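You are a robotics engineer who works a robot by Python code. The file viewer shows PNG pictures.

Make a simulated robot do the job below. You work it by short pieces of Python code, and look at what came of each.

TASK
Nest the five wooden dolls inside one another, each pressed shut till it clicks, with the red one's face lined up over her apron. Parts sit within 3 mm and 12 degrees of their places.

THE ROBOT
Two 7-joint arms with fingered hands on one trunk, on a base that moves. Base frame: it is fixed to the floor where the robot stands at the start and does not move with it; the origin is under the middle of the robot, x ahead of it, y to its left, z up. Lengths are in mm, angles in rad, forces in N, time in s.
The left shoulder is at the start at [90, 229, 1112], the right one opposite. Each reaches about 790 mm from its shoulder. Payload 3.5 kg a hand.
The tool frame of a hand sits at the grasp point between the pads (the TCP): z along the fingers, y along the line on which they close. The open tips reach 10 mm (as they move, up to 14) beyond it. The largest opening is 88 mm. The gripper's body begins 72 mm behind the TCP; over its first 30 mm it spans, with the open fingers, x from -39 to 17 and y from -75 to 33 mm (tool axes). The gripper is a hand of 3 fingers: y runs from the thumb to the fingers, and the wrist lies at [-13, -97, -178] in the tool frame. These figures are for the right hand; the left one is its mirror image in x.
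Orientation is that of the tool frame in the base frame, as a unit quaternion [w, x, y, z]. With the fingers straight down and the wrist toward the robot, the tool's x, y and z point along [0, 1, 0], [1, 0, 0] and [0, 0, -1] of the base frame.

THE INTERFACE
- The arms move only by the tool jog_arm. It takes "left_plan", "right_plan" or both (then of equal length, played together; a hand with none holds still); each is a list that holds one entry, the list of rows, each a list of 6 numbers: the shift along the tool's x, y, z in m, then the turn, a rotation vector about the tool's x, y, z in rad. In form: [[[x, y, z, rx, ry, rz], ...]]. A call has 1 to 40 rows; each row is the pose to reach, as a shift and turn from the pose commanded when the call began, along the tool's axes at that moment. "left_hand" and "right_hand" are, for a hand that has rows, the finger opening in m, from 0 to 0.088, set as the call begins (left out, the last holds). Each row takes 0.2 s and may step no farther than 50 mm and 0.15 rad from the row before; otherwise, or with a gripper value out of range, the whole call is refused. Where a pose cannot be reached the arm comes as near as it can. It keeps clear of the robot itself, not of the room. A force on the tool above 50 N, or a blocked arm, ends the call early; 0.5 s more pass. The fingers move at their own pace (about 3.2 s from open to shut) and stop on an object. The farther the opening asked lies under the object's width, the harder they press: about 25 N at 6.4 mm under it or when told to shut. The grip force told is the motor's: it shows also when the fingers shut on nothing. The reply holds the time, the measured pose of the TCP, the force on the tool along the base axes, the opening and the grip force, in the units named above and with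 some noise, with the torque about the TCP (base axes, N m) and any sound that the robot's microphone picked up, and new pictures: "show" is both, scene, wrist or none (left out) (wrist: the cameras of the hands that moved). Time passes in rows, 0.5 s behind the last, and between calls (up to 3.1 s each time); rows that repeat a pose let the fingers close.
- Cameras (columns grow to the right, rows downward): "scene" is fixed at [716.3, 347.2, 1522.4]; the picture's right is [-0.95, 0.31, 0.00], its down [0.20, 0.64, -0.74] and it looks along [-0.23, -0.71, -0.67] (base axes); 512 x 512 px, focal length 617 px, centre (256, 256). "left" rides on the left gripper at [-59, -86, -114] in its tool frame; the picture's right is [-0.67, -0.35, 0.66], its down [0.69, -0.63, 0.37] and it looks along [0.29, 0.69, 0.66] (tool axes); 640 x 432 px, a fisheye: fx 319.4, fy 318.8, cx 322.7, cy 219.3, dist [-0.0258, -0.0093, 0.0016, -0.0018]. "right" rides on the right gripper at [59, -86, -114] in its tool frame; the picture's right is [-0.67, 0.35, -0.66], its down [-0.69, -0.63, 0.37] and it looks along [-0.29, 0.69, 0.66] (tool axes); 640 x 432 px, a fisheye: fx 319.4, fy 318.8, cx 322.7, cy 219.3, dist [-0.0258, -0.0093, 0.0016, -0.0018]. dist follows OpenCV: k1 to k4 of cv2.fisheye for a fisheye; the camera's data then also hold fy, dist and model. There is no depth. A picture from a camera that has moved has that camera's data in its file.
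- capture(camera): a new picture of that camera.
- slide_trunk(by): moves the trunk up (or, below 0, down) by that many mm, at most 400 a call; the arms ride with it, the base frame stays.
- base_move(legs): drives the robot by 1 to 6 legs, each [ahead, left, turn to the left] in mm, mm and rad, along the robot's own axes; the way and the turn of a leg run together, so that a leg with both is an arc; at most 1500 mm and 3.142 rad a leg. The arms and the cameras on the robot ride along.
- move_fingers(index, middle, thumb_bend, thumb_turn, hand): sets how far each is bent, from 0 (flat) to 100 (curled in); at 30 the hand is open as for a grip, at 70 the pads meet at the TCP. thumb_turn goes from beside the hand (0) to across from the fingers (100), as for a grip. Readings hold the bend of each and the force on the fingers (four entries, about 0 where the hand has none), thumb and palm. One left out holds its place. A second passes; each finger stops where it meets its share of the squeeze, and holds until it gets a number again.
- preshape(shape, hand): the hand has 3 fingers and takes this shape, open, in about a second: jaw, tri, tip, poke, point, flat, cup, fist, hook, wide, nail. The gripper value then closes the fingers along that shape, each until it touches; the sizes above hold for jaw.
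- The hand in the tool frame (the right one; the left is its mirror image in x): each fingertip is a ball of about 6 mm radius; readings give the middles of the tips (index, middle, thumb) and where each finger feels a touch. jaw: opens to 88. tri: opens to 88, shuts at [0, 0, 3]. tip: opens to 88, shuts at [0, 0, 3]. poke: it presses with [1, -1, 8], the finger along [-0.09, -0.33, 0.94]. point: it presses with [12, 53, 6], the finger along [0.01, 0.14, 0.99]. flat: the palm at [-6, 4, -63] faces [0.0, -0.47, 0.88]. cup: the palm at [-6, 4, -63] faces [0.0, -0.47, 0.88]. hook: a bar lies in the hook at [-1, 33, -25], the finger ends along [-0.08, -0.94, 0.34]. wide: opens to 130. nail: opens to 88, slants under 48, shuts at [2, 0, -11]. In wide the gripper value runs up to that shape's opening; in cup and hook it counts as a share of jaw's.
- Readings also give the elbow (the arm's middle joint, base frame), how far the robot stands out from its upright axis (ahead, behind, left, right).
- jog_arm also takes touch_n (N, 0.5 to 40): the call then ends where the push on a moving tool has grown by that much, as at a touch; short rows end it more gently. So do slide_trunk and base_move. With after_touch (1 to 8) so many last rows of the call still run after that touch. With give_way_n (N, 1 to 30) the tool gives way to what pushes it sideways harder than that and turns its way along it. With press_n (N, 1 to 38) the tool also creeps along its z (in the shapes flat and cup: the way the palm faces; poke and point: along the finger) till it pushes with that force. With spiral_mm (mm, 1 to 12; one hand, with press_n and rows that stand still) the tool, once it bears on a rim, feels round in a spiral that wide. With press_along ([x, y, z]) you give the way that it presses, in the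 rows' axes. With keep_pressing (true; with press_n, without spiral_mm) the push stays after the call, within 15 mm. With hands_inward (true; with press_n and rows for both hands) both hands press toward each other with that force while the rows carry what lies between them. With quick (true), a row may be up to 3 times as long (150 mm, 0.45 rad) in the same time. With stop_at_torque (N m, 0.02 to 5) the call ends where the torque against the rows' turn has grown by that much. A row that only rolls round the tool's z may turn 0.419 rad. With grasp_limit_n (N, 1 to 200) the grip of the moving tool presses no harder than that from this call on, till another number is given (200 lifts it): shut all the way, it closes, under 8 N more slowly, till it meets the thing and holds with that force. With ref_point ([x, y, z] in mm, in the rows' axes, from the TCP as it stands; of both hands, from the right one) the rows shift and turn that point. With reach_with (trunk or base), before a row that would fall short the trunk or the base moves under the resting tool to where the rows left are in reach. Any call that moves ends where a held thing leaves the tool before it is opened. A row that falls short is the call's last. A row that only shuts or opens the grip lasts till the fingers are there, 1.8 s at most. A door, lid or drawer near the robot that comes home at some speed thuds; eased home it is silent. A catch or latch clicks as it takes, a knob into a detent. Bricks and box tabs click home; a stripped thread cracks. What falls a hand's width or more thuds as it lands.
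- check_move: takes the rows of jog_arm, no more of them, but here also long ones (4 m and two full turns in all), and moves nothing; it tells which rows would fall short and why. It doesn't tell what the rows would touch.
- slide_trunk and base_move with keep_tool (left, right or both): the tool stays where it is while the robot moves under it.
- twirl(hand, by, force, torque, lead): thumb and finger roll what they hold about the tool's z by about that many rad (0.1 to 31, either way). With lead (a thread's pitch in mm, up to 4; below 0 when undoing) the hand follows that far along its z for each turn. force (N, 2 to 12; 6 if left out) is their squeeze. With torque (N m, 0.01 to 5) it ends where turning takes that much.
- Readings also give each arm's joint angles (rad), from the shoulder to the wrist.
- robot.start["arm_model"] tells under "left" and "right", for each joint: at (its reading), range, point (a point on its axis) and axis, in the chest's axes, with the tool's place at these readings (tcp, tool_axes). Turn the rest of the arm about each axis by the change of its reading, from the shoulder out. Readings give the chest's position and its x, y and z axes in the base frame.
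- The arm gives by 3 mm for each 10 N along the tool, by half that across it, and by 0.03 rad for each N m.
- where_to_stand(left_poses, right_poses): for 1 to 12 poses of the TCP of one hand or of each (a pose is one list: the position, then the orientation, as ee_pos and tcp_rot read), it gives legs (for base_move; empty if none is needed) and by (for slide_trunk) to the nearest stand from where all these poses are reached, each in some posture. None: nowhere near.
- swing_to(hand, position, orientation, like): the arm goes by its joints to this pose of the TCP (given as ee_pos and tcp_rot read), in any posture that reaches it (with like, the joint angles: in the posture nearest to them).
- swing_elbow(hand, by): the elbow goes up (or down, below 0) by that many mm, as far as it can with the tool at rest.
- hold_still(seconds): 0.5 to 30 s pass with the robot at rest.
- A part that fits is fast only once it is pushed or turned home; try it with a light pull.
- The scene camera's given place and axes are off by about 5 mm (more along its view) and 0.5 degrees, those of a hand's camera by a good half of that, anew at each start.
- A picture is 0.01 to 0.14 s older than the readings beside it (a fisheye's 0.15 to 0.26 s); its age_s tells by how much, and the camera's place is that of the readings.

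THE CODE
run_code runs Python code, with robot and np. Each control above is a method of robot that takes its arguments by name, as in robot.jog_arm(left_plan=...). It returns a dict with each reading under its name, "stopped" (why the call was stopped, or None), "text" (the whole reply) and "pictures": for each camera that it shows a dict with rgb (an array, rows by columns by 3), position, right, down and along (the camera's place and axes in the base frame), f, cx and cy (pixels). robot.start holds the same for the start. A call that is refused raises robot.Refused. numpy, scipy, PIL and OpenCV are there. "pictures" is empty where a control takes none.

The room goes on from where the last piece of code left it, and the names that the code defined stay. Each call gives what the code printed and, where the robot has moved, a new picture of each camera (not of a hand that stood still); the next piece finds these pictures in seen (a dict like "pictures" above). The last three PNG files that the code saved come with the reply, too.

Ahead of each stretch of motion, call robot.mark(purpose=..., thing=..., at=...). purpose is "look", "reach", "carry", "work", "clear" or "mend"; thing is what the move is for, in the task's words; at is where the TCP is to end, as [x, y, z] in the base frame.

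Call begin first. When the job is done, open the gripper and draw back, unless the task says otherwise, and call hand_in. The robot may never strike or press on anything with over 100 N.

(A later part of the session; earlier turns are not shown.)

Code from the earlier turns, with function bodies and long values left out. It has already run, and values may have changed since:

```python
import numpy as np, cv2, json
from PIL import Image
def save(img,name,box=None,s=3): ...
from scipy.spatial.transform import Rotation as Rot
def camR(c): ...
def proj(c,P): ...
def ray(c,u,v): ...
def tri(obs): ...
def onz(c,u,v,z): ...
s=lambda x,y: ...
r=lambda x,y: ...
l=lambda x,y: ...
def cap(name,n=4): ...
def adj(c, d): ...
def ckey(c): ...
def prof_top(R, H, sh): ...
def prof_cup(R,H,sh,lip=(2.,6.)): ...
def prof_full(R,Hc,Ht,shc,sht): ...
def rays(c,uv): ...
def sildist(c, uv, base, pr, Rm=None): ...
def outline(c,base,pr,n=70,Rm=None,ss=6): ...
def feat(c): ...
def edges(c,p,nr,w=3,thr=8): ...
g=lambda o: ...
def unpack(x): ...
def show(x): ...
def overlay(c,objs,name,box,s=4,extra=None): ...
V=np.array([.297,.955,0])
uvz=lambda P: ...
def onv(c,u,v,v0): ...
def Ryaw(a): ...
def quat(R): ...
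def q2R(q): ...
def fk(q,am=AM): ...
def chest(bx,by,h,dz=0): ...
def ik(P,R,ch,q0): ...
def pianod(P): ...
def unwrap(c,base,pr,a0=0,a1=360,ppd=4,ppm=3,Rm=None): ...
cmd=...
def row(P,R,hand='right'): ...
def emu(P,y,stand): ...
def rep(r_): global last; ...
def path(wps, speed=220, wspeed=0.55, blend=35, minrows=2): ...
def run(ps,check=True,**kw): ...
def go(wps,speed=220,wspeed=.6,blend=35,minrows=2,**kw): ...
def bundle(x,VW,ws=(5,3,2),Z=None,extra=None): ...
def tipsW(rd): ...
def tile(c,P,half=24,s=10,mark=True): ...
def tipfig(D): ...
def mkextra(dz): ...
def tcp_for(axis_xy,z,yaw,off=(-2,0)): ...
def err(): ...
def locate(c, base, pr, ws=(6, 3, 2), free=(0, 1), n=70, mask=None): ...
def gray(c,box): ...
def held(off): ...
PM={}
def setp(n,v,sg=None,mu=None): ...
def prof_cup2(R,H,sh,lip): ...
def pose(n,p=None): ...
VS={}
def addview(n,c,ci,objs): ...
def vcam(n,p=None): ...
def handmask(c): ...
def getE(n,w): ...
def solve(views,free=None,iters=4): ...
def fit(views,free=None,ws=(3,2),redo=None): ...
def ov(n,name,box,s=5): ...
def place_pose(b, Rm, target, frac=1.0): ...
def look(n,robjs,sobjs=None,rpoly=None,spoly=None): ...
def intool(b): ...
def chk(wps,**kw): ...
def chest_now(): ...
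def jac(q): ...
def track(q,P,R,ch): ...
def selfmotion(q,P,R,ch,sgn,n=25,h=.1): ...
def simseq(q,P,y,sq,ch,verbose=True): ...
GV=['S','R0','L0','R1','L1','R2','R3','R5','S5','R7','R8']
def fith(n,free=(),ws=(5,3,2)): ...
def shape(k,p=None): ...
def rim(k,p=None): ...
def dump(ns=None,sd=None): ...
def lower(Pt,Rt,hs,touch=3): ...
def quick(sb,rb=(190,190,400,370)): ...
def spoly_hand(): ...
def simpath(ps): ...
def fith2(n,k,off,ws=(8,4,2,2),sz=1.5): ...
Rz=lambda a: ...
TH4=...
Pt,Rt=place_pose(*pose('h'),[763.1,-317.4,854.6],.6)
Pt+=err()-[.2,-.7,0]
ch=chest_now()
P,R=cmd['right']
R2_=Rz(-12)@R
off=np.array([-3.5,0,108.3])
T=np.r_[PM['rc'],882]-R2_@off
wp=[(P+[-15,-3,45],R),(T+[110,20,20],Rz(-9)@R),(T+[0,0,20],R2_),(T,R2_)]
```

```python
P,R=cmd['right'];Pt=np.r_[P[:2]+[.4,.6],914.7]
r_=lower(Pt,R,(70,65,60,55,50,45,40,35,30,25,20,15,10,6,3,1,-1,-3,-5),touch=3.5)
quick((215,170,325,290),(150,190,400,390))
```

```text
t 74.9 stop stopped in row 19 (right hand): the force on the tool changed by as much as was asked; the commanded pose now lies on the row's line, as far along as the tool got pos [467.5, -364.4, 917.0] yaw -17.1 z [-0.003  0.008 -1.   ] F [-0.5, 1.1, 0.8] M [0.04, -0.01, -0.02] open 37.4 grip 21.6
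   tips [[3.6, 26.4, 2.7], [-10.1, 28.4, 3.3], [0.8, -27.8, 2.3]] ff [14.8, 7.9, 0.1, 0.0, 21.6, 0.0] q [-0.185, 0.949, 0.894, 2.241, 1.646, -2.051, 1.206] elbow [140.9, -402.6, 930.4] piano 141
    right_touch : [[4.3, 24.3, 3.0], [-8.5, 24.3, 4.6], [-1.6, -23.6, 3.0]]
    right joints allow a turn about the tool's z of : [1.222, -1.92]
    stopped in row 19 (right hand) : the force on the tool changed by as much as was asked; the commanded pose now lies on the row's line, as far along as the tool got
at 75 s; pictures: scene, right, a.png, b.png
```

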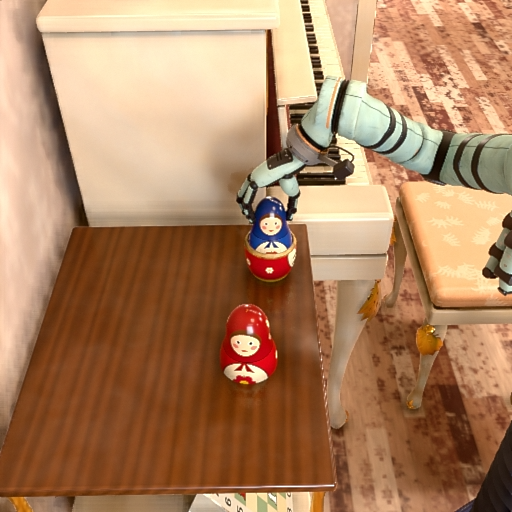

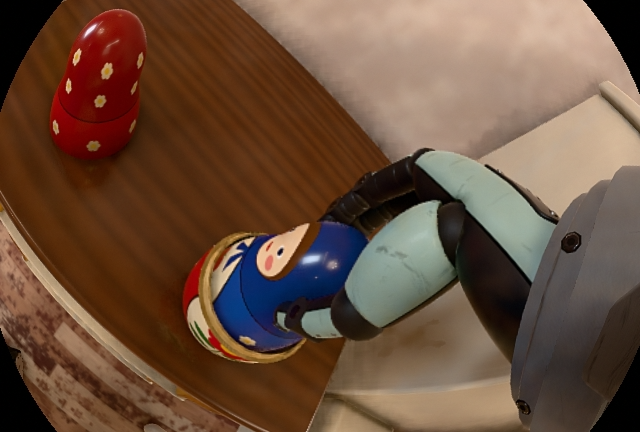

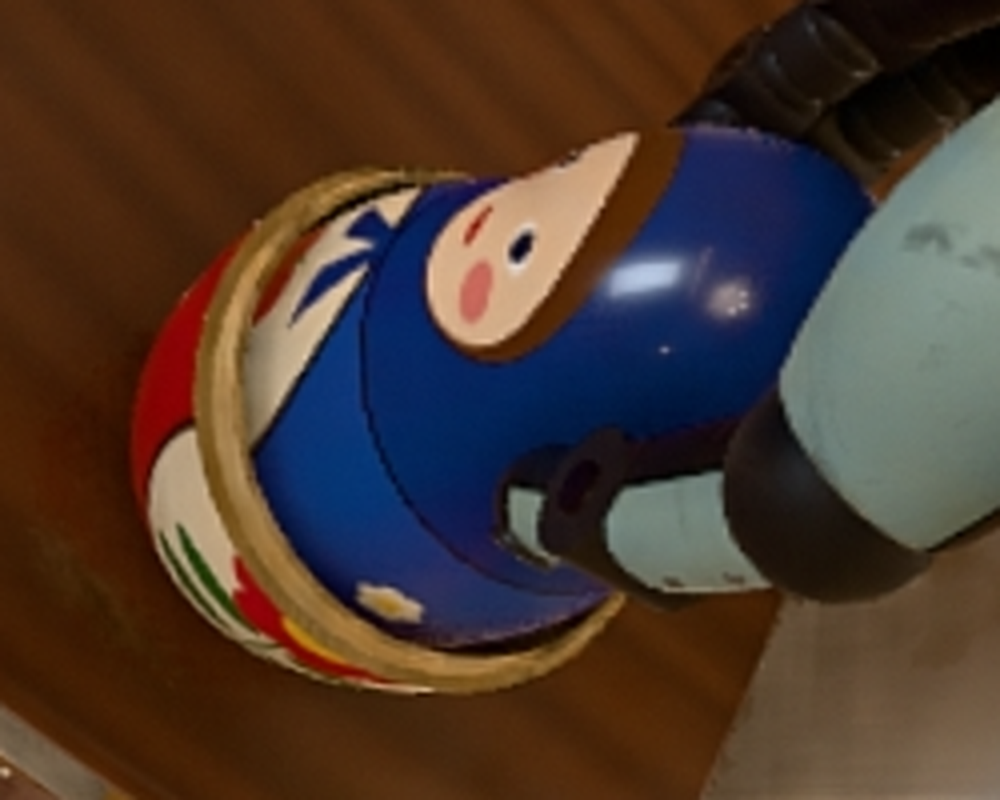

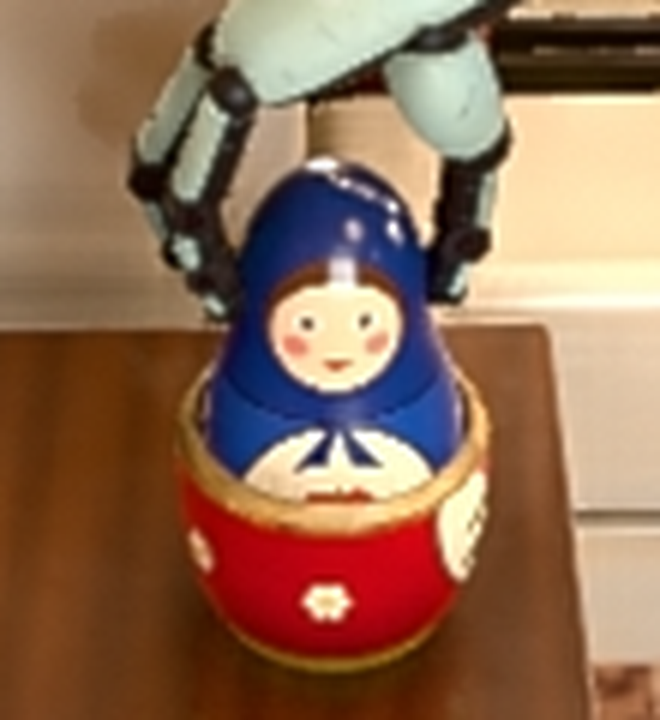

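```python
look('18',[('rc','t2'),('b','h'),'rt'],[('rc','t2'),('b','h'),'rt'],rpoly=TH4,spoly=spoly_hand())
setp('t2',PM['rc'],3);setp('h',[*held([-5,0,108]),0,0],[3,3,5,.03,.03])
fith('18',['t2'],(4,2,2));print(PM['rc'])
ov('R18','a.png',(150,190,400,390),4)
b2=pose('t2')[0]
Image.fromarray(np.vstack([unwrap(vcam('S18'),pose('rt')[0],shape('rt'),0,240,5),unwrap(vcam('S'),pose('rc')[0],shape('rc'),0,240,5),unwrap(vcam('S18'),b2,shape('rc'),0,240,5),unwrap(vcam('R0'),pose('rc')[0],shape('rc'),0,240,5),unwrap(vcam('R18'),b2,shape('rc'),0,240,5)])).save('b.png')
# piano's upright front edge: planes through the edge from two cameras
def edge_xy(obs):
    A=[];b=[]
    for c,u,v in obs:
        d=ray(c,u,v)[:2];n=np.array([-d[1],d[0]])/np.linalg.norm(d);A.append(n);b.append(n@c['position'][:2])
    X=np.linalg.lstsq(np.array(A),np.array(b),rcond=None)[0];return X,np.array(A)@X-b
X,e=edge_xy([(vcam('S'),267,60),(vcam('S'),267,180),(vcam('R18'),340,393),(vcam('R18'),420,394),(vcam('R18'),500,381),(vcam('R17'),300,392),(vcam('R17'),420,389),(vcam('R0'),250,316)]);print(X,uvz(np.r_[X,0]),e.round(1))
save(VS['R18']['c']['rgb'],'c.png',(280,300,560,432),4)
```

```text
median px 0.44
h [ 464.061 -368.583  806.442   -0.012    0.027] [0.528 0.631 0.714 0.009 0.007]
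vR18 [-0.     0.    -0.001 -1.013  0.841 -0.531] [0.002 0.002 0.002 0.584 0.675 0.528]
t2 [ 466.4 -368. ] [0.3 0.4]
in tool [ -5.7  -1.5 110.5] err [-0.5  0.7  0. ]
[ 466.29764796 -368.03559715]
[ 423.32031357 -548.04276919] [ 567. -398.    0.] [10.1 11.7 -6.7 -3.9 -7.  -4.4 -7.5 13.7]
at 75 s; pictures: a.png, b.png, c.png
```

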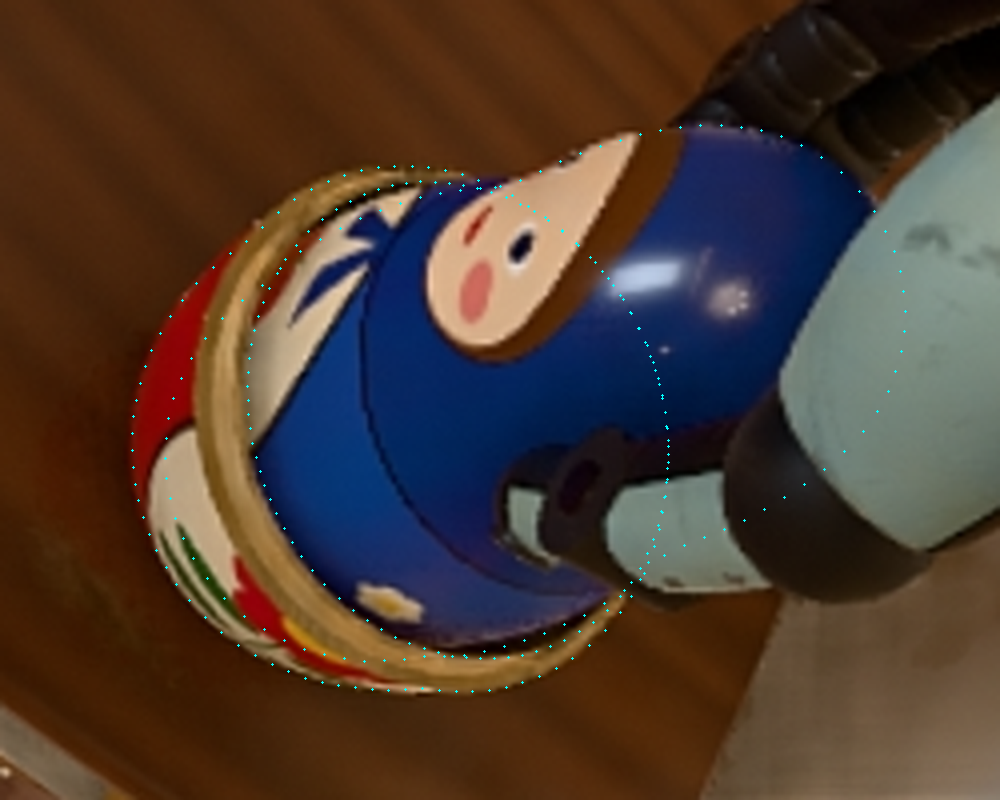

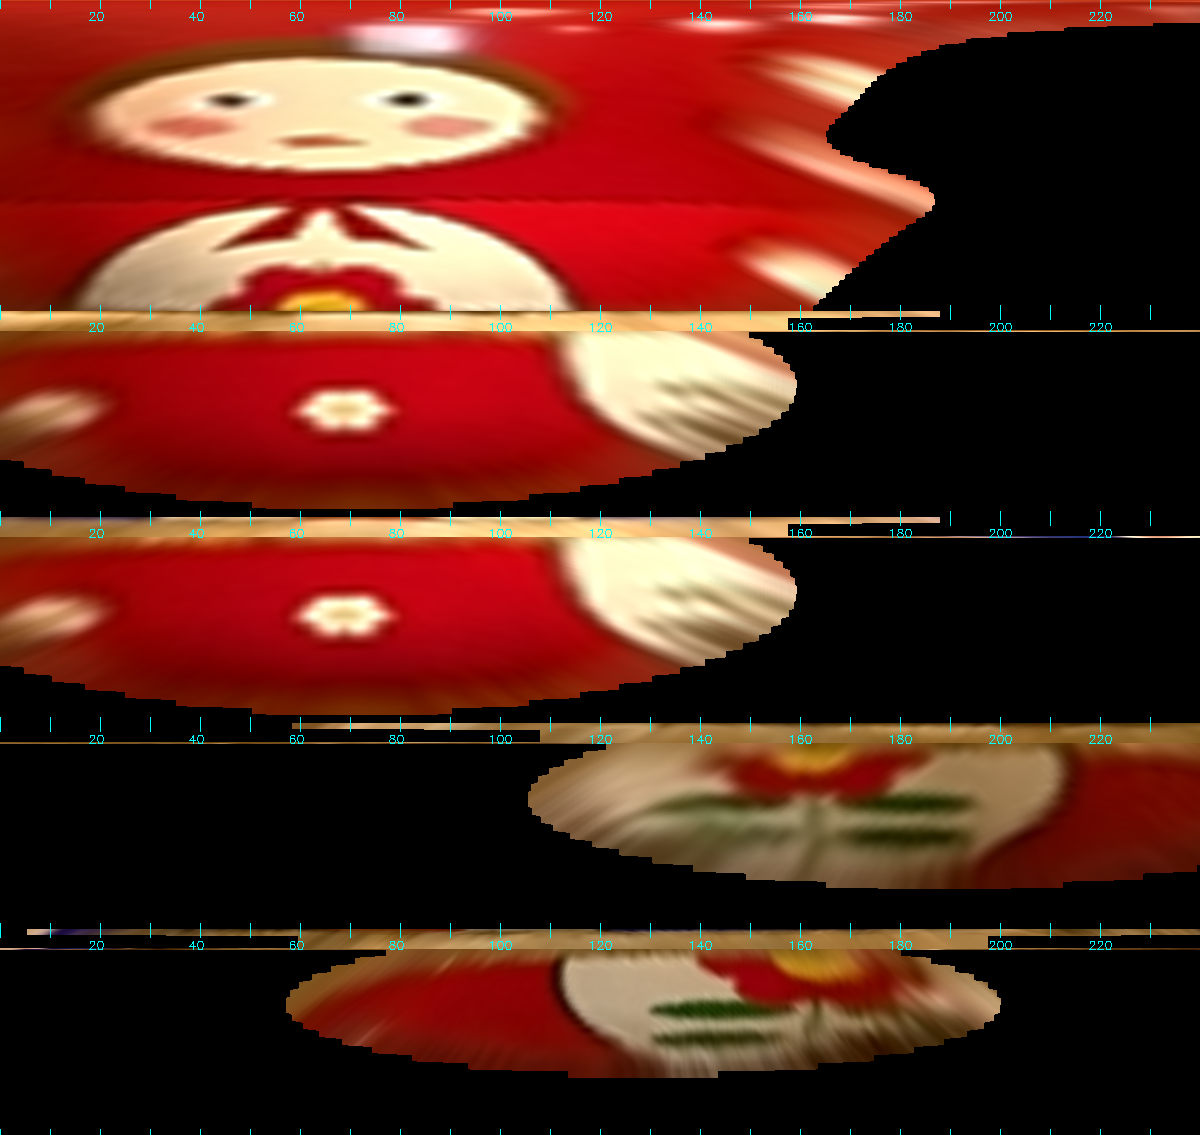

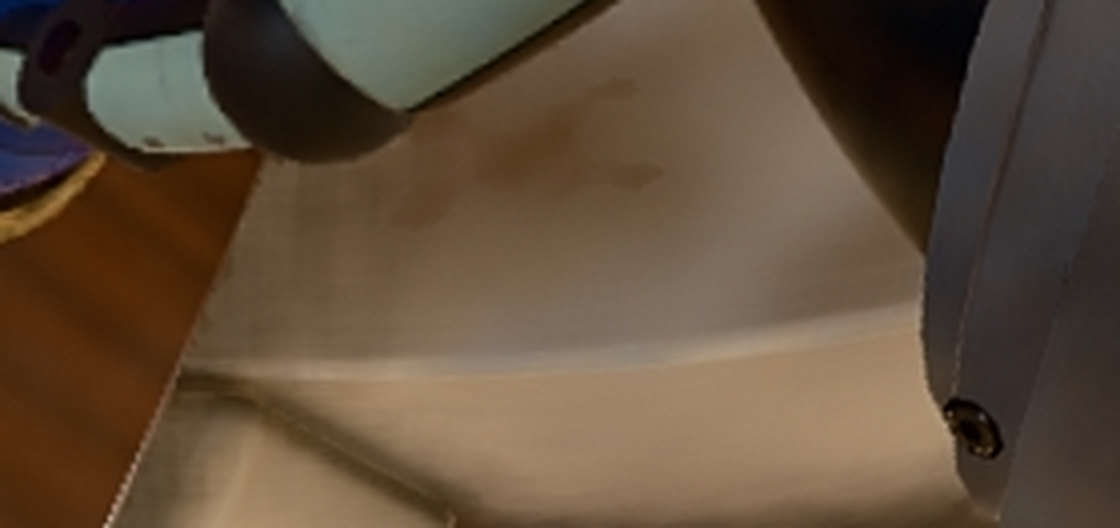

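```python
X,e=edge_xy([(vcam('S'),265.5,60),(vcam('S'),265.5,180),(vcam('R18'),340,392),(vcam('R18'),420,390),(vcam('R18'),500,379),(vcam('R0'),240,289),(vcam('R0'),330,250)]);print(X,uvz(np.r_[X,0]),e.round(1))
print('lid',[uvz(onv(vcam('S'),*p,X@V[:2]+12)) for p in[(278,26),(278,15)]])
P,R=cmd['right']
for yp in(-66,-70,-74):
    T=tcp_for(PM['rt'],870,yp,(-2,-.5));T2=tcp_for(PM['rc'],932,yp+98.3,(-3,-.5))
    w1=[(P+[0,0,62],-20),(T+[-10,-18,100],yp+3),(T+[0,0,65],yp),(T,yp)]
    w2=[(T+[0,0,60],yp),(T+[-35,-55,165],yp+40),(T2+[0,0,105],yp+98.3),(T2-[0,0,5],yp+98.3)]
    print(yp);simpath(path(w1));simpath(path(w1+w2));print(chk(w1+w2,speed=245,wspeed=.7))
```

```text
[ 426.76000257 -515.79794392] [ 561. -366.    0.] [ 0.5  1.7 -0.7 -0.7 -1.4 -0.2  1.4]
lid [array([ 542., -354., 1160.]), array([ 543., -354., 1176.])]
-66
sim q [-0.76  2.57  0.61  1.95  1.87 -1.44  2.83] elbow [ 363. -269. 1238.] margin -0.00 piano 141 lowest elbow 945
sim q [ 0.02  0.9   0.99  1.95  2.22 -2.28  0.4 ] elbow [ 183. -390.  909.] margin 0.03 piano 60 lowest elbow 909
every row is in reach
-70
sim q [-0.78  2.58  0.62  1.92  1.92 -1.48  2.88] elbow [ 367. -265. 1237.] margin -0.02 piano 141 lowest elbow 946
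sim q [ 0.02  0.89  1.    1.98  2.17 -2.28  0.46] elbow [ 182. -387.  905.] margin 0.01 piano 66 lowest elbow 905
every row is in reach
-74
sim q [-0.79  2.59  0.64  1.89  1.98 -1.51  2.92] elbow [ 370. -261. 1235.] margin -0.03 piano 141 lowest elbow 946
sim q [ 0.02  0.87  1.    2.01  2.13 -2.28  0.52] elbow [ 182. -385.  901.] margin -0.01 piano 73 lowest elbow 901
every row is in reach
at 75 s; pictures: scene
```

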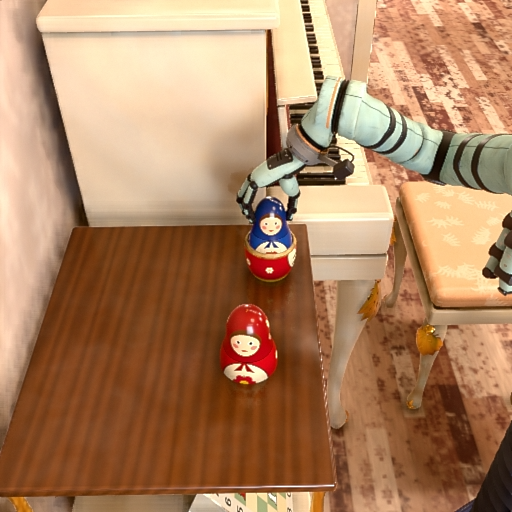

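```python
yp=-67;T=tcp_for(PM['rt'],870,yp,(-1.8,-.5))
robot.mark(purpose='clear',thing='blue doll',at=P.round(1).tolist())
r_=run([(P,R)],check=False,right_hand=0.058)
robot.mark(purpose='reach',thing='red top half',at=T.round(1).tolist())
r_=go([(P+[0,0,70],-20),(T+[-10,-18,100],yp+3),(T+[0,0,65],yp),(T+[0,0,3],yp)],speed=190,wspeed=.55,blend=30,right_hand=0.078)
TH=[[(248,340),(280,314),(328,290),(345,260),(420,200),(470,330),(330,358),(248,372)]]
look('19',[('rt','t1')],[('rc','t2'),('b','h')],rpoly=TH);setp('t1',PM['rt'],5)
fit(['R19'],['t1'],(7,3,2));print(PM['t1'],PM['rt'],intool([*PM['t1'],867]),intool([*PM['rt'],867]),err())
ov('R19','a.png',(170,170,420,380),4)
```

```text
t 76.2 stop None pos [467.5, -364.4, 916.7] yaw -17.1 z [-0.003  0.008 -1.   ] F [-0.4, -0.1, 0.0] M [-0.06, 0.02, -0.04] open 59.5 grip 0.0
   tips [[5.3, 35.4, 3.7], [-10.1, 34.1, 4.5], [-0.7, -36.7, 3.3]] ff [0.0, 0.0, 0.0, 0.0, 0.0, 0.0] q [-0.185, 0.948, 0.892, 2.243, 1.644, -2.051, 1.204] elbow [138.7, -406.3, 932.2] piano 141
    left_mean force : [0.24, -0.2, -0.08]
    right_mean force : [0.28, 0.21, 0.26]
    right joints allow a turn about the tool's z of : [1.222, -1.92]
t 79.6 stop None pos [561.2, -194.0, 870.3] yaw -66.9 z [ 0.002  0.002 -1.   ] F [-0.2, 0.1, 0.7] M [0.0, 0.0, 0.01] open 79.1 grip 0.1
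   tips [[5.2, 44.4, 3.7], [-10.1, 44.6, 3.7], [-1.1, -45.7, 3.2]] ff [0.0, 0.1, 0.1, 0.1, 0.1, 0.0] q [-0.799, 2.522, 0.681, 1.958, 1.871, -1.524, 2.875] elbow [360.3, -276.8, 1232.8] piano 225
    right joints allow a turn about the tool's z of : [0.175, -1.571]
median px 0.36
[ 560.28437324 -197.05653498] [ 559.79653095 -195.69869243] [-2.   2.5  3.3] [-2.   1.   3.3] [-0.44880525  1.45562882 -2.7       ]
at 80 s; pictures: scene, right, a.png
```

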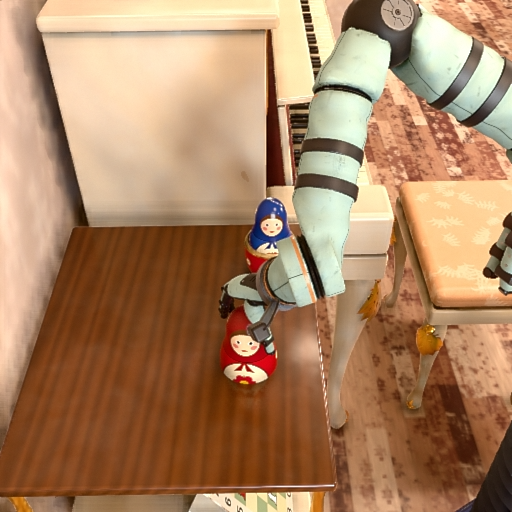

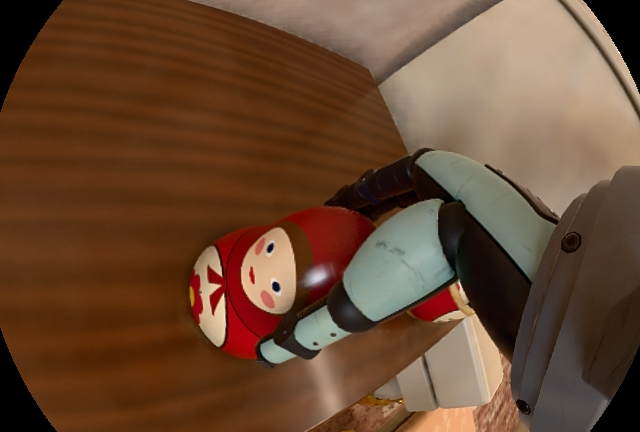

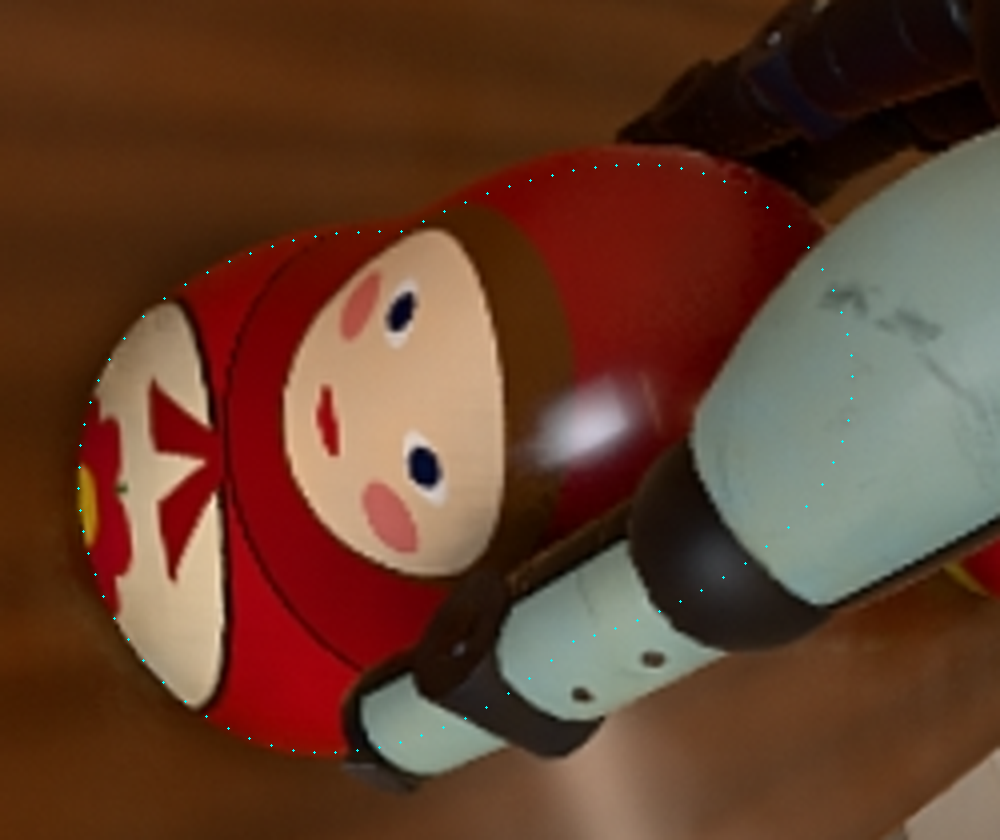

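```python
PM['szr'][3:5]=0.01,0.;VS['R19']['objs']=[('rt','rt')];GV.append('R19');VS['R18']['objs']=[('rt','rt')];VS['R18']['E']=None
fit(GV+['R18'],['szr','vR19','vR18','rt'],(5,3,2));dump(['szr','vR19','rt']);ov('R19','c.png',(170,170,420,380),3)
P,R=cmd['right'];P=P+R@[0,.7,2.5]
r_=run([(P,R)]*6,check=False,right_hand=0.0,grasp_limit_n=24)
quick((195,270,315,395),(170,170,420,380))
```

```text
median px 0.33
szr [ 41.887  62.261 104.69   -0.001  -0.02   -0.013] 
vR19 [-0.    -0.001  0.001 -1.251  1.834  1.014] 
rt [ 559.6 -195.7] 
t 82.0 stop None pos [561.8, -195.3, 867.3] yaw -66.9 z [ 0.002  0.    -1.   ] F [-0.1, -0.1, 0.5] M [-0.04, 0.01, -0.01] open 50.8 grip 23.6
   tips [[5.8, 30.9, 3.8], [-10.2, 31.0, 3.0], [1.5, -34.5, 3.1]] ff [13.3, 9.4, 0.0, 0.0, 23.1, 0.1] q [-0.806, 2.522, 0.679, 1.953, 1.862, -1.515, 2.873] elbow [362.9, -279.5, 1231.7] piano 222
    left_mean force : [0.0, 0.07, -0.06]
    right_mean force : [-0.05, -0.01, 0.32]
    right_touch : [[3.8, 28.2, 4.1], [-9.0, 28.0, 2.6], [-0.4, -30.2, 3.3]]
    right joints allow a turn about the tool's z of : [0.175, -1.571]
at 82 s; pictures: scene, right, c.png, a.png, b.png
```

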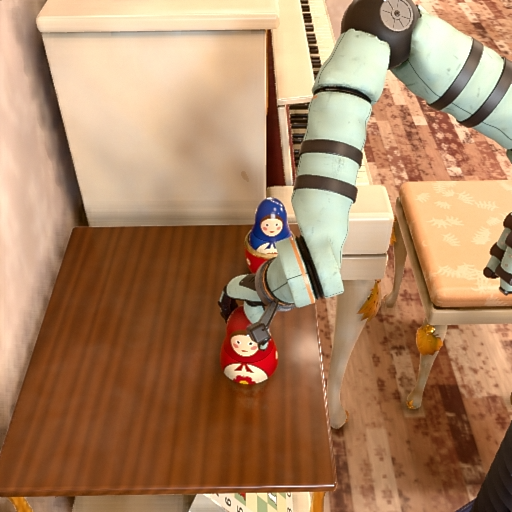

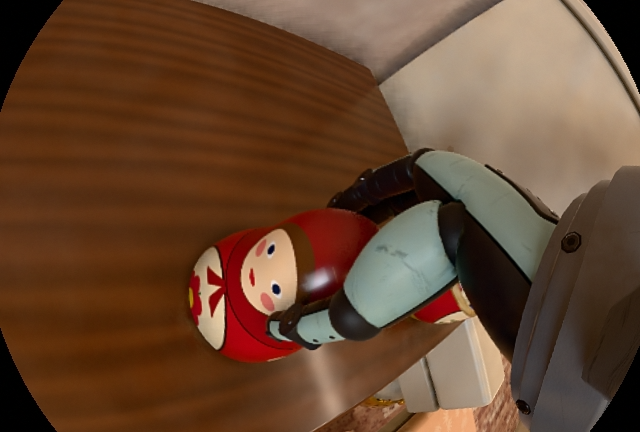

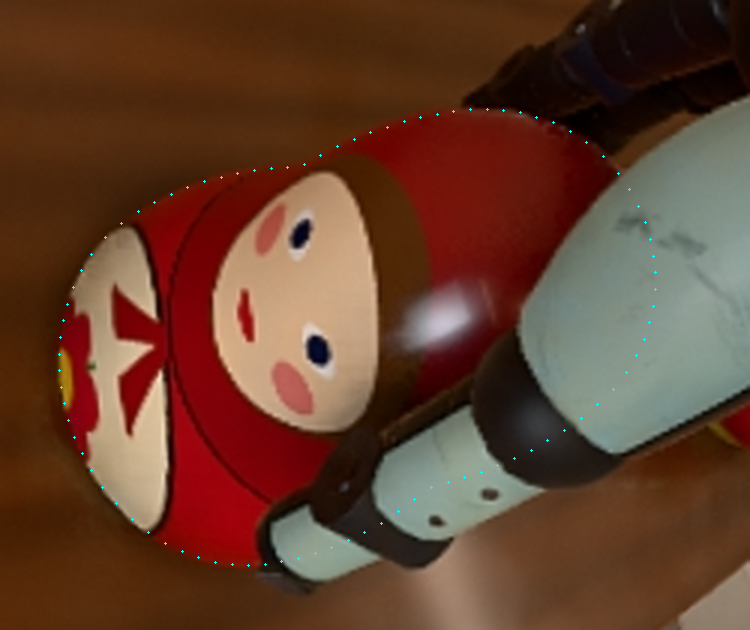

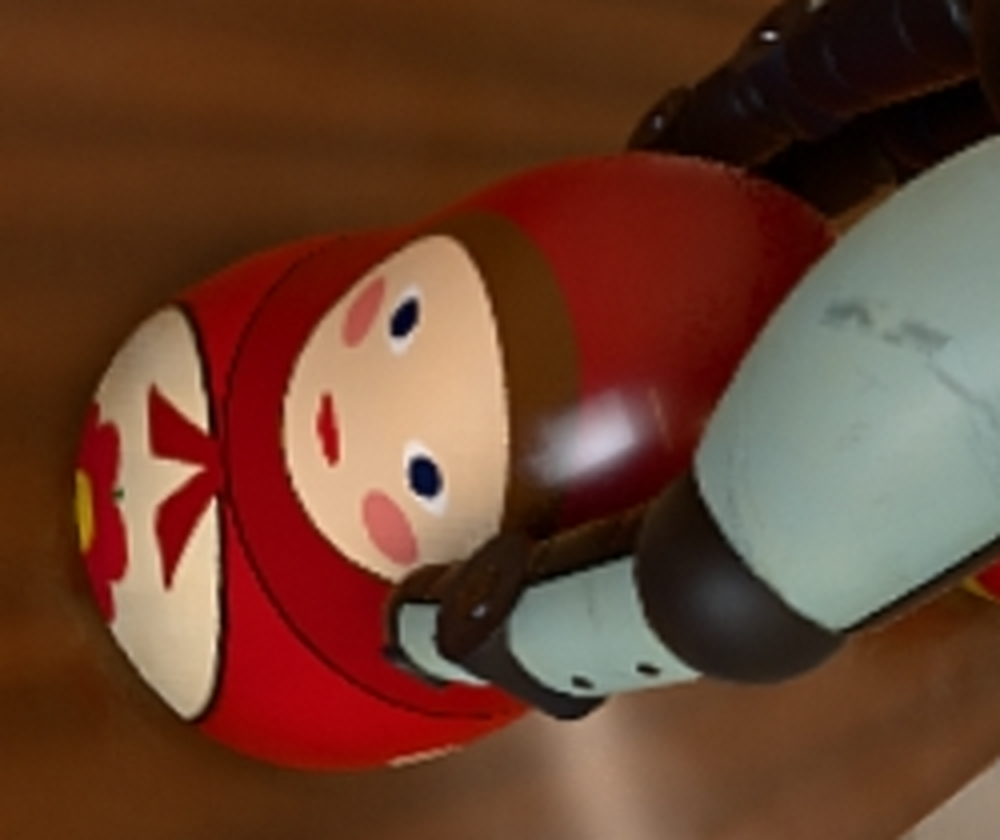

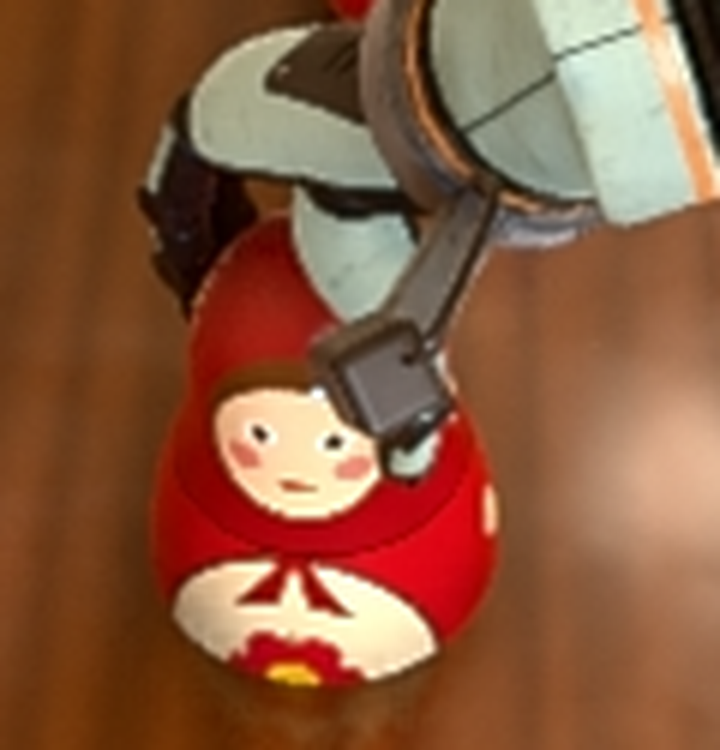

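```python
P,R=cmd['right'];y2=yp+98.3;off=np.array([-2.5,-.5,65]);T2=tcp_for(PM['rc'],960,y2,off)
wp=[(P+[0,0,70],yp+5),(T2+[55,102,78],yp+55),(T2+[0,0,78],y2),(T2,y2)]
mm,pd=simpath(path(wp,180,.55,28))
robot.mark(purpose='carry',thing='red top half onto the red bottom half, face over apron',at=[round(T2[0],1),round(T2[1],1),930])
r_=go(wp,speed=180,wspeed=.55,blend=28)
TH5=[[(260,318),(286,300),(328,288),(345,255),(375,225),(420,200),(470,330),(330,354),(260,346)],[(322,208),(330,188),(385,158),(410,210),(378,226),(355,206)]]
look('20',[],['rc',('rt','h')],rpoly=TH5,spoly=spoly_hand())
fith2('20','rt',off);print(PM['rc'])
ov('R20','a.png',(140,180,400,390),4);ov('S20','b.png',(215,140,325,290),6)
hb,hR=pose('h')
Image.fromarray(np.vstack([unwrap(vcam('R20'),hb,shape('rt'),0,240,5,Rm=hR),unwrap(vcam('R20'),pose('rc')[0],shape('rc'),0,240,5),unwrap(vcam('S20'),hb,shape('rt'),0,240,5,Rm=hR),unwrap(vcam('S20'),pose('rc')[0],shape('rc'),0,240,5)])).save('c.png')
```

```text
sim q [-0.14  1.06  1.02  1.93  2.24 -2.08  0.35] elbow [ 165. -416.  959.] margin 0.07 piano 61 lowest elbow 958
t 86.6 stop None pos [466.9, -366.4, 957.2] yaw 31.4 z [ 0.003 -0.002 -1.   ] F [0.1, -0.4, -0.7] M [-0.03, 0.03, 0.0] open 47.2 grip 24.3
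   tips [[4.8, 30.2, 4.0], [-10.2, 31.0, 3.0], [0.7, -34.3, 2.4]] ff [14.5, 9.0, 0.0, 0.0, 23.1, 0.0] q [-0.154, 1.063, 1.021, 1.948, 2.231, -2.049, 0.337] elbow [160.0, -419.2, 958.2] piano 61
    right_touch : [[3.4, 27.4, 4.2], [-8.0, 26.5, 2.4], [-1.4, -30.3, 2.3]]
    right joints allow a turn about the tool's z of : [1.92, -0.873]
median px 0.28
h [ 465.214 -370.485  892.315   -0.018    0.013] [0.445 0.519 0.527 0.005 0.015]
vR20 [0.    0.    0.    0.059 0.    0.141] [0.001 0.001 0.001 0.401 0.481 0.448]
in tool [-2.4 -3.7 64.9] err [ 1.5 -0.8 -2.8]
[ 466.29764796 -368.03559715]
at 87 s; pictures: scene, right, a.png, b.png, c.png
```

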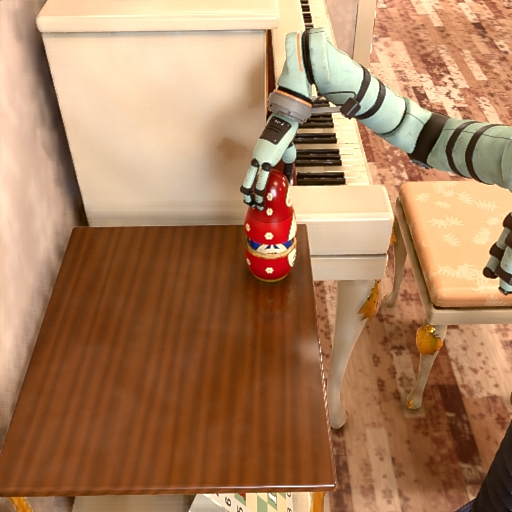

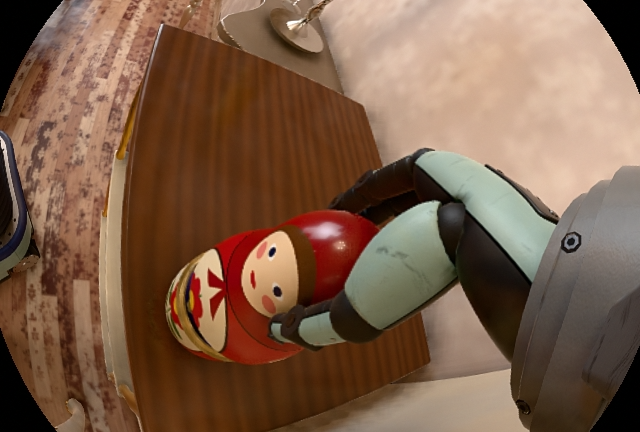

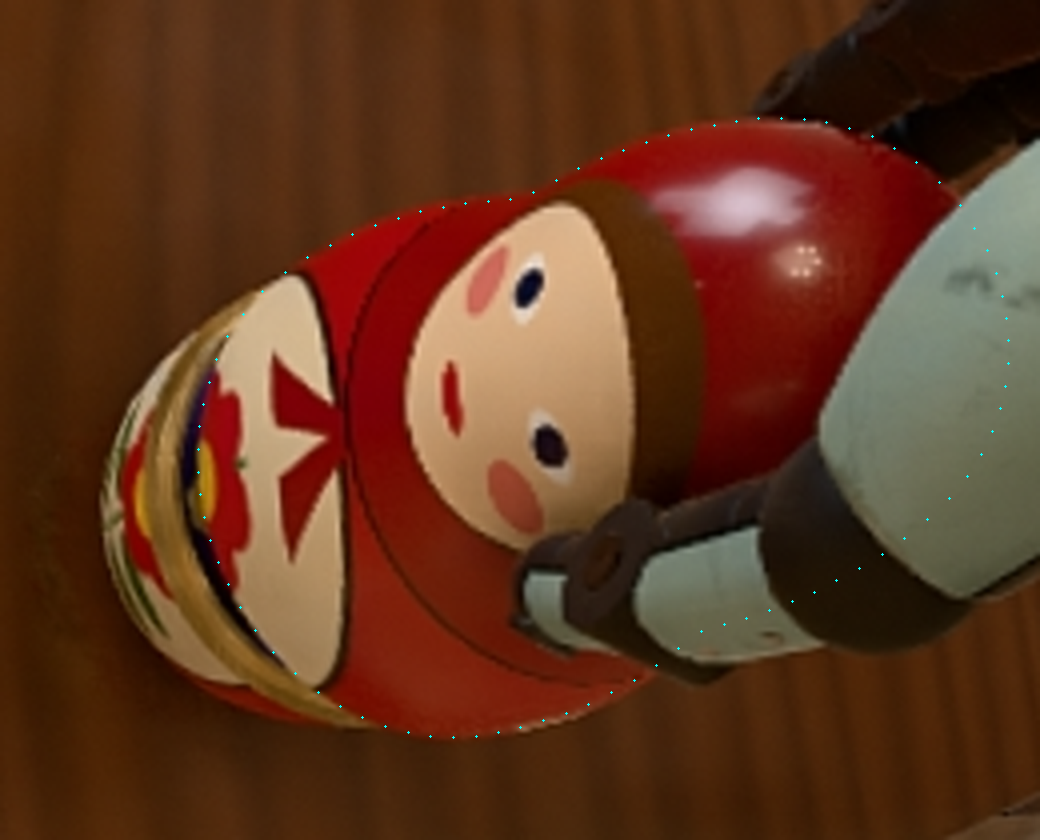

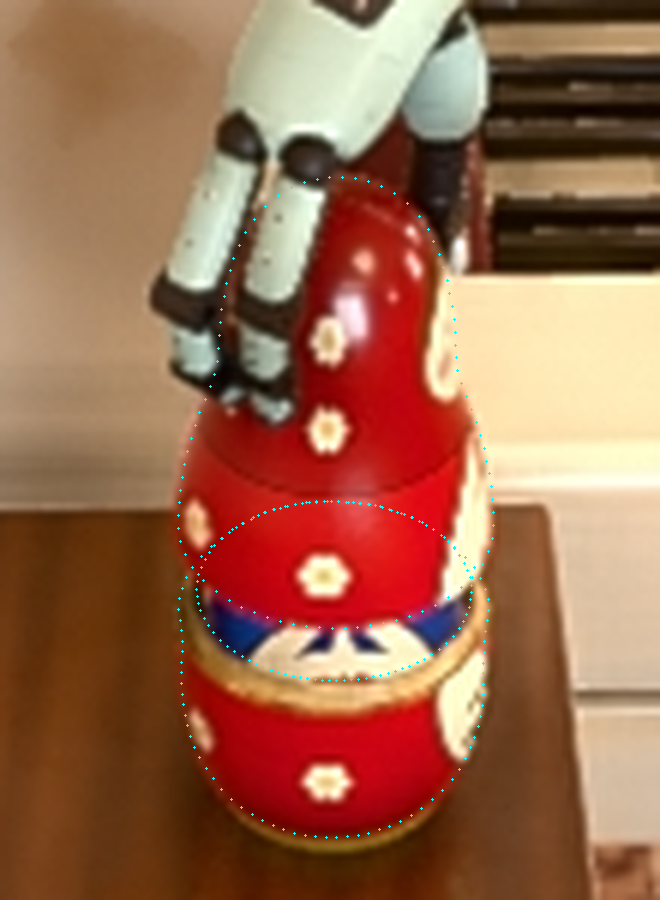

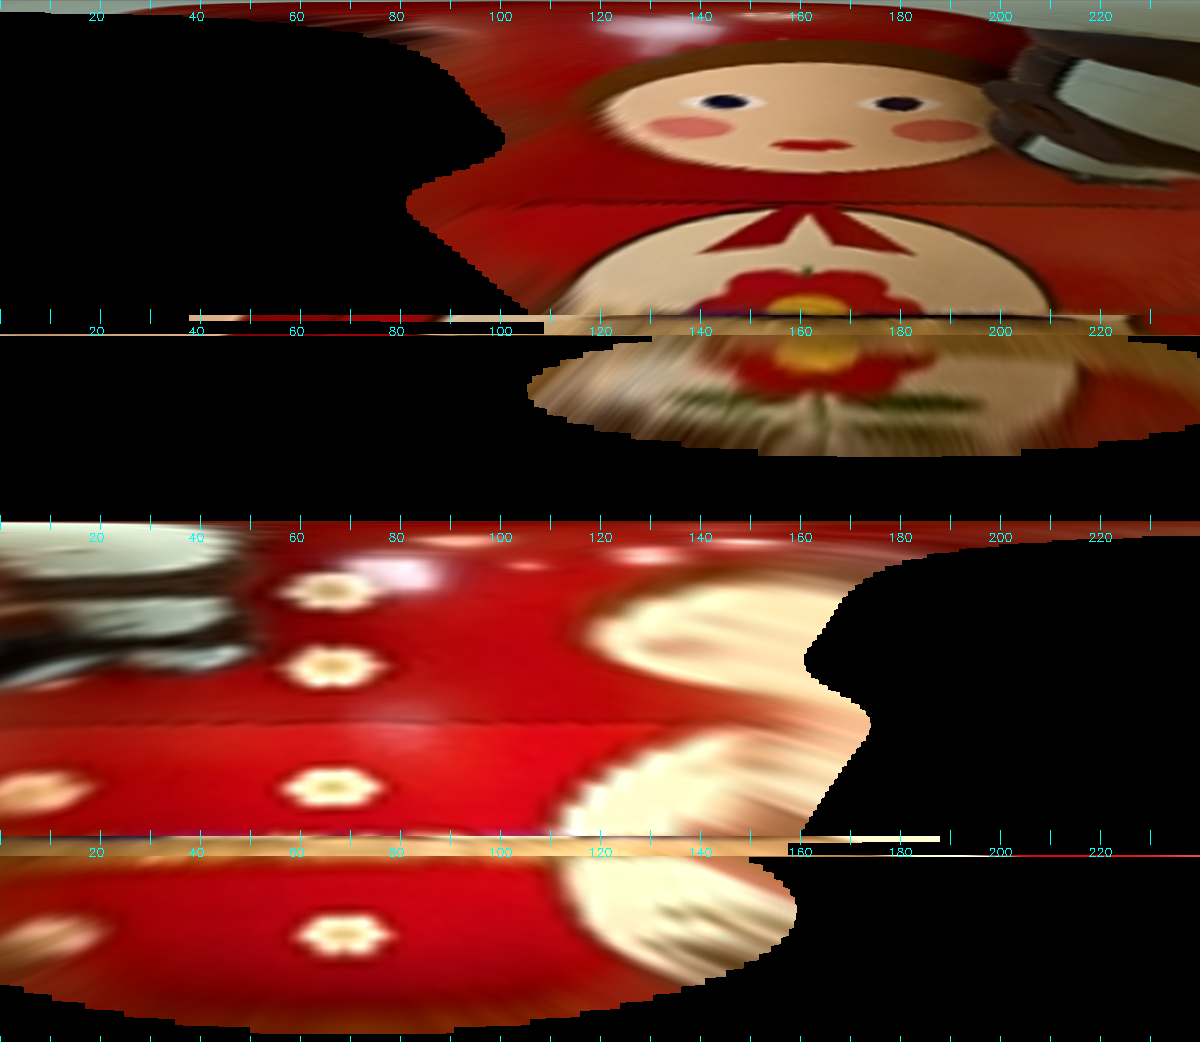

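```python
tg=np.array([466.3,-368.1,865.0]);Pm=np.array(last['right_ee_pos'])
Rc=Rz(1.9)@Rot.from_rotvec(-.7*Rot.from_matrix(hR).as_rotvec()).as_matrix()
Pt=tg+Rc@(Pm-hb)-[.2,0,0];Rt=Rc@cmd['right'][1];print(Pt,Pt-cmd['right'][0])
robot.mark(purpose='work',thing='red doll, press shut till it clicks',at=Pt.round(1).tolist())
r_=lower(Pt,Rt,(25,21,17,12,8,5,2,0,-2,-4,-5),touch=10)
quick((215,160,325,290),(140,180,400,390))
```

```text
[ 467.10547237 -364.80742271  929.94385631] [  1.67939278   0.8322678  -30.05614369]
t 89.4 stop stopped in row 11 (right hand): the force on the tool changed by as much as was asked; the commanded pose now lies on the row's line, as far along as the tool got pos [467.8, -364.1, 928.0] yaw 33.4 z [ 0.001  0.011 -1.   ] F [-2.1, 0.7, 2.6] M [-0.06, 0.08, -0.02] open 46.8 grip 23.7
   tips [[4.9, 30.3, 3.3], [-10.0, 30.0, 3.5], [0.7, -34.3, 2.4]] ff [14.7, 9.1, 0.0, 0.1, 24.2, 0.0] q [-0.117, 0.988, 0.976, 1.936, 2.194, -2.056, 0.265] elbow [164.2, -407.7, 938.5] piano 57
    right_touch : [[2.8, 28.0, 3.9], [-8.7, 27.2, 3.3], [-0.1, -30.9, 3.3]]
    right joints allow a turn about the tool's z of : [2.094, -0.873]
    heard : snap
    stopped in row 11 (right hand) : the force on the tool changed by as much as was asked; the commanded pose now lies on the row's line, as far along as the tool got
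at 89 s; pictures: scene, right, a.png, b.png
```

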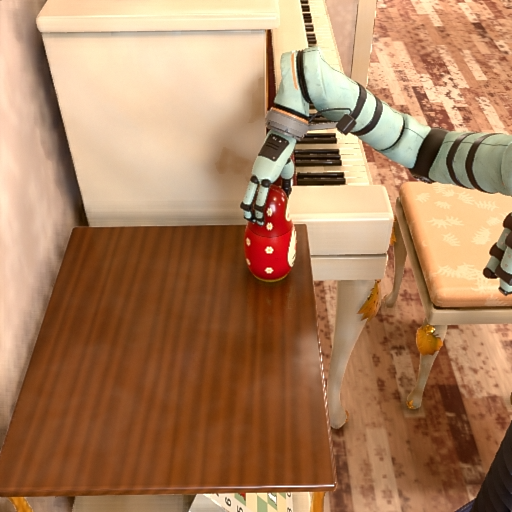

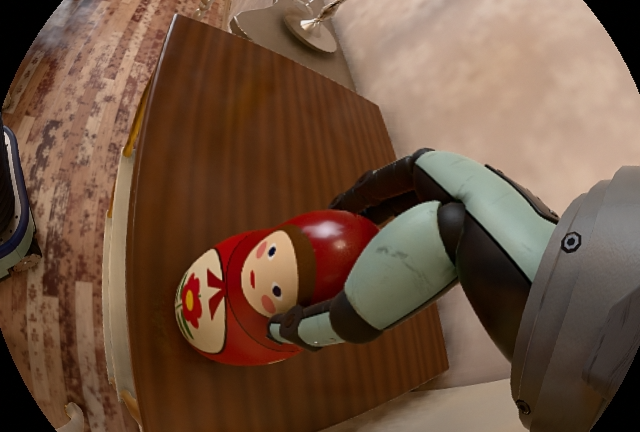

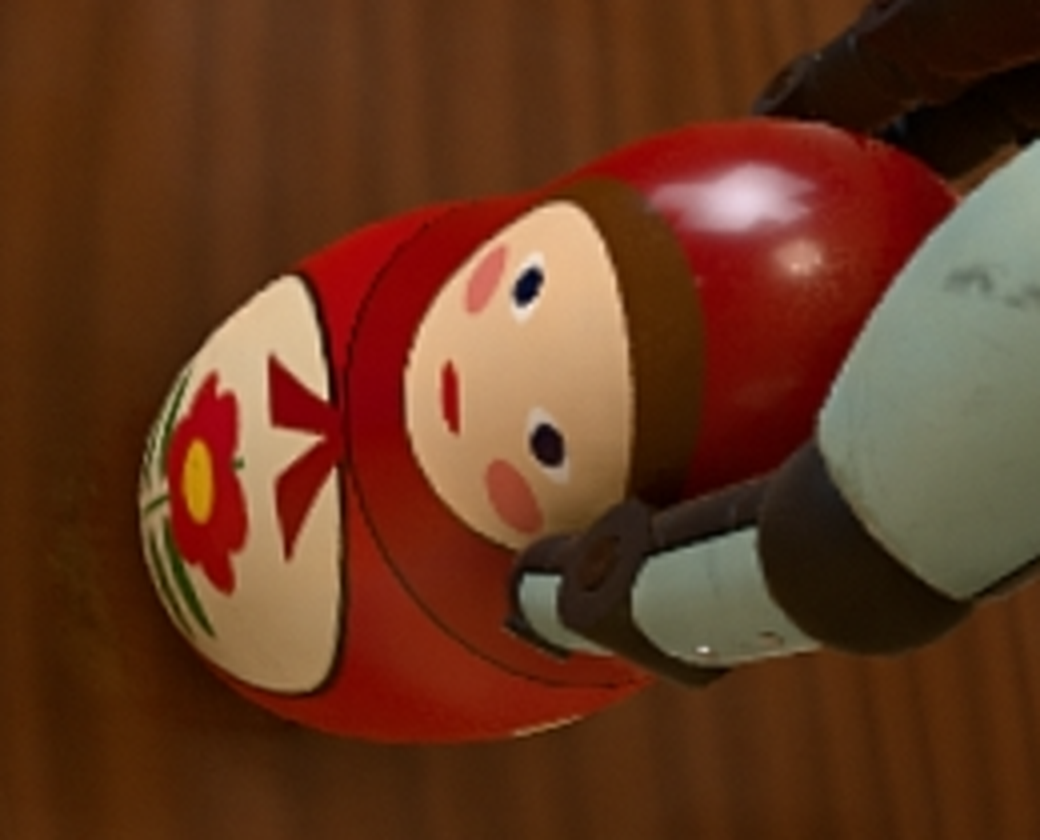

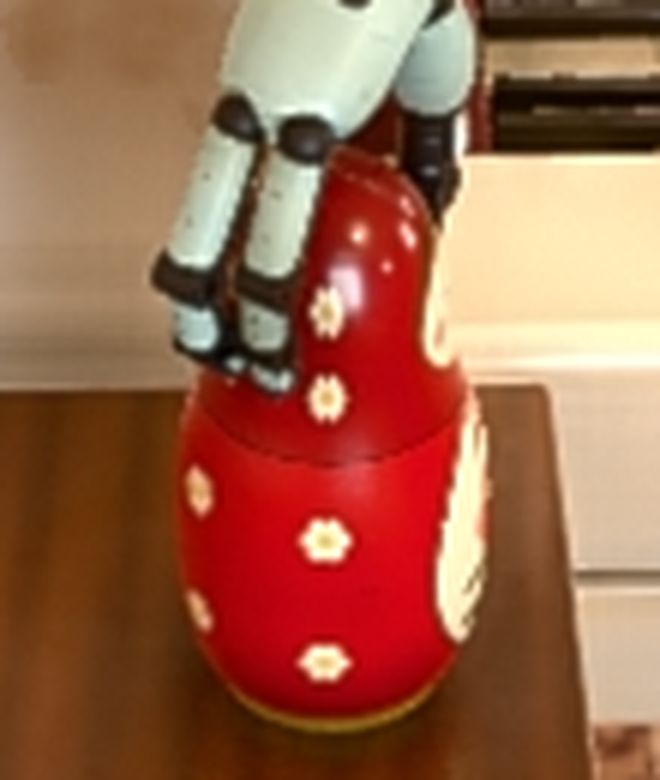

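```python
P,R=cmd['right'];Pseat=P.copy()
robot.mark(purpose='work',thing='red doll, light pull to check that it is shut',at=(P+[0,0,9]).round(1).tolist())
r_=run([(P+[0,0,4],R),(P+[0,0,9],R)])
quick((215,160,325,290),(140,180,400,390))
```

```text
t 90.3 stop None pos [467.2, -364.8, 937.0] yaw 33.4 z [ 0.004  0.012 -1.   ] F [-0.1, -0.4, -2.2] M [0.0, -0.01, 0.02] open 46.8 grip 23.8
   tips [[4.9, 30.3, 3.3], [-10.0, 30.0, 3.5], [0.7, -34.3, 2.4]] ff [14.6, 9.2, 0.1, 0.1, 23.3, 0.0] q [-0.126, 1.012, 0.988, 1.936, 2.213, -2.051, 0.279] elbow [157.9, -410.8, 946.6] piano 57
    right_touch : [[3.1, 26.7, 3.5], [-9.2, 26.6, 2.6], [0.0, -30.6, 2.8]]
    right joints allow a turn about the tool's z of : [2.094, -0.873]
at 90 s; pictures: scene, right, a.png, b.png
```

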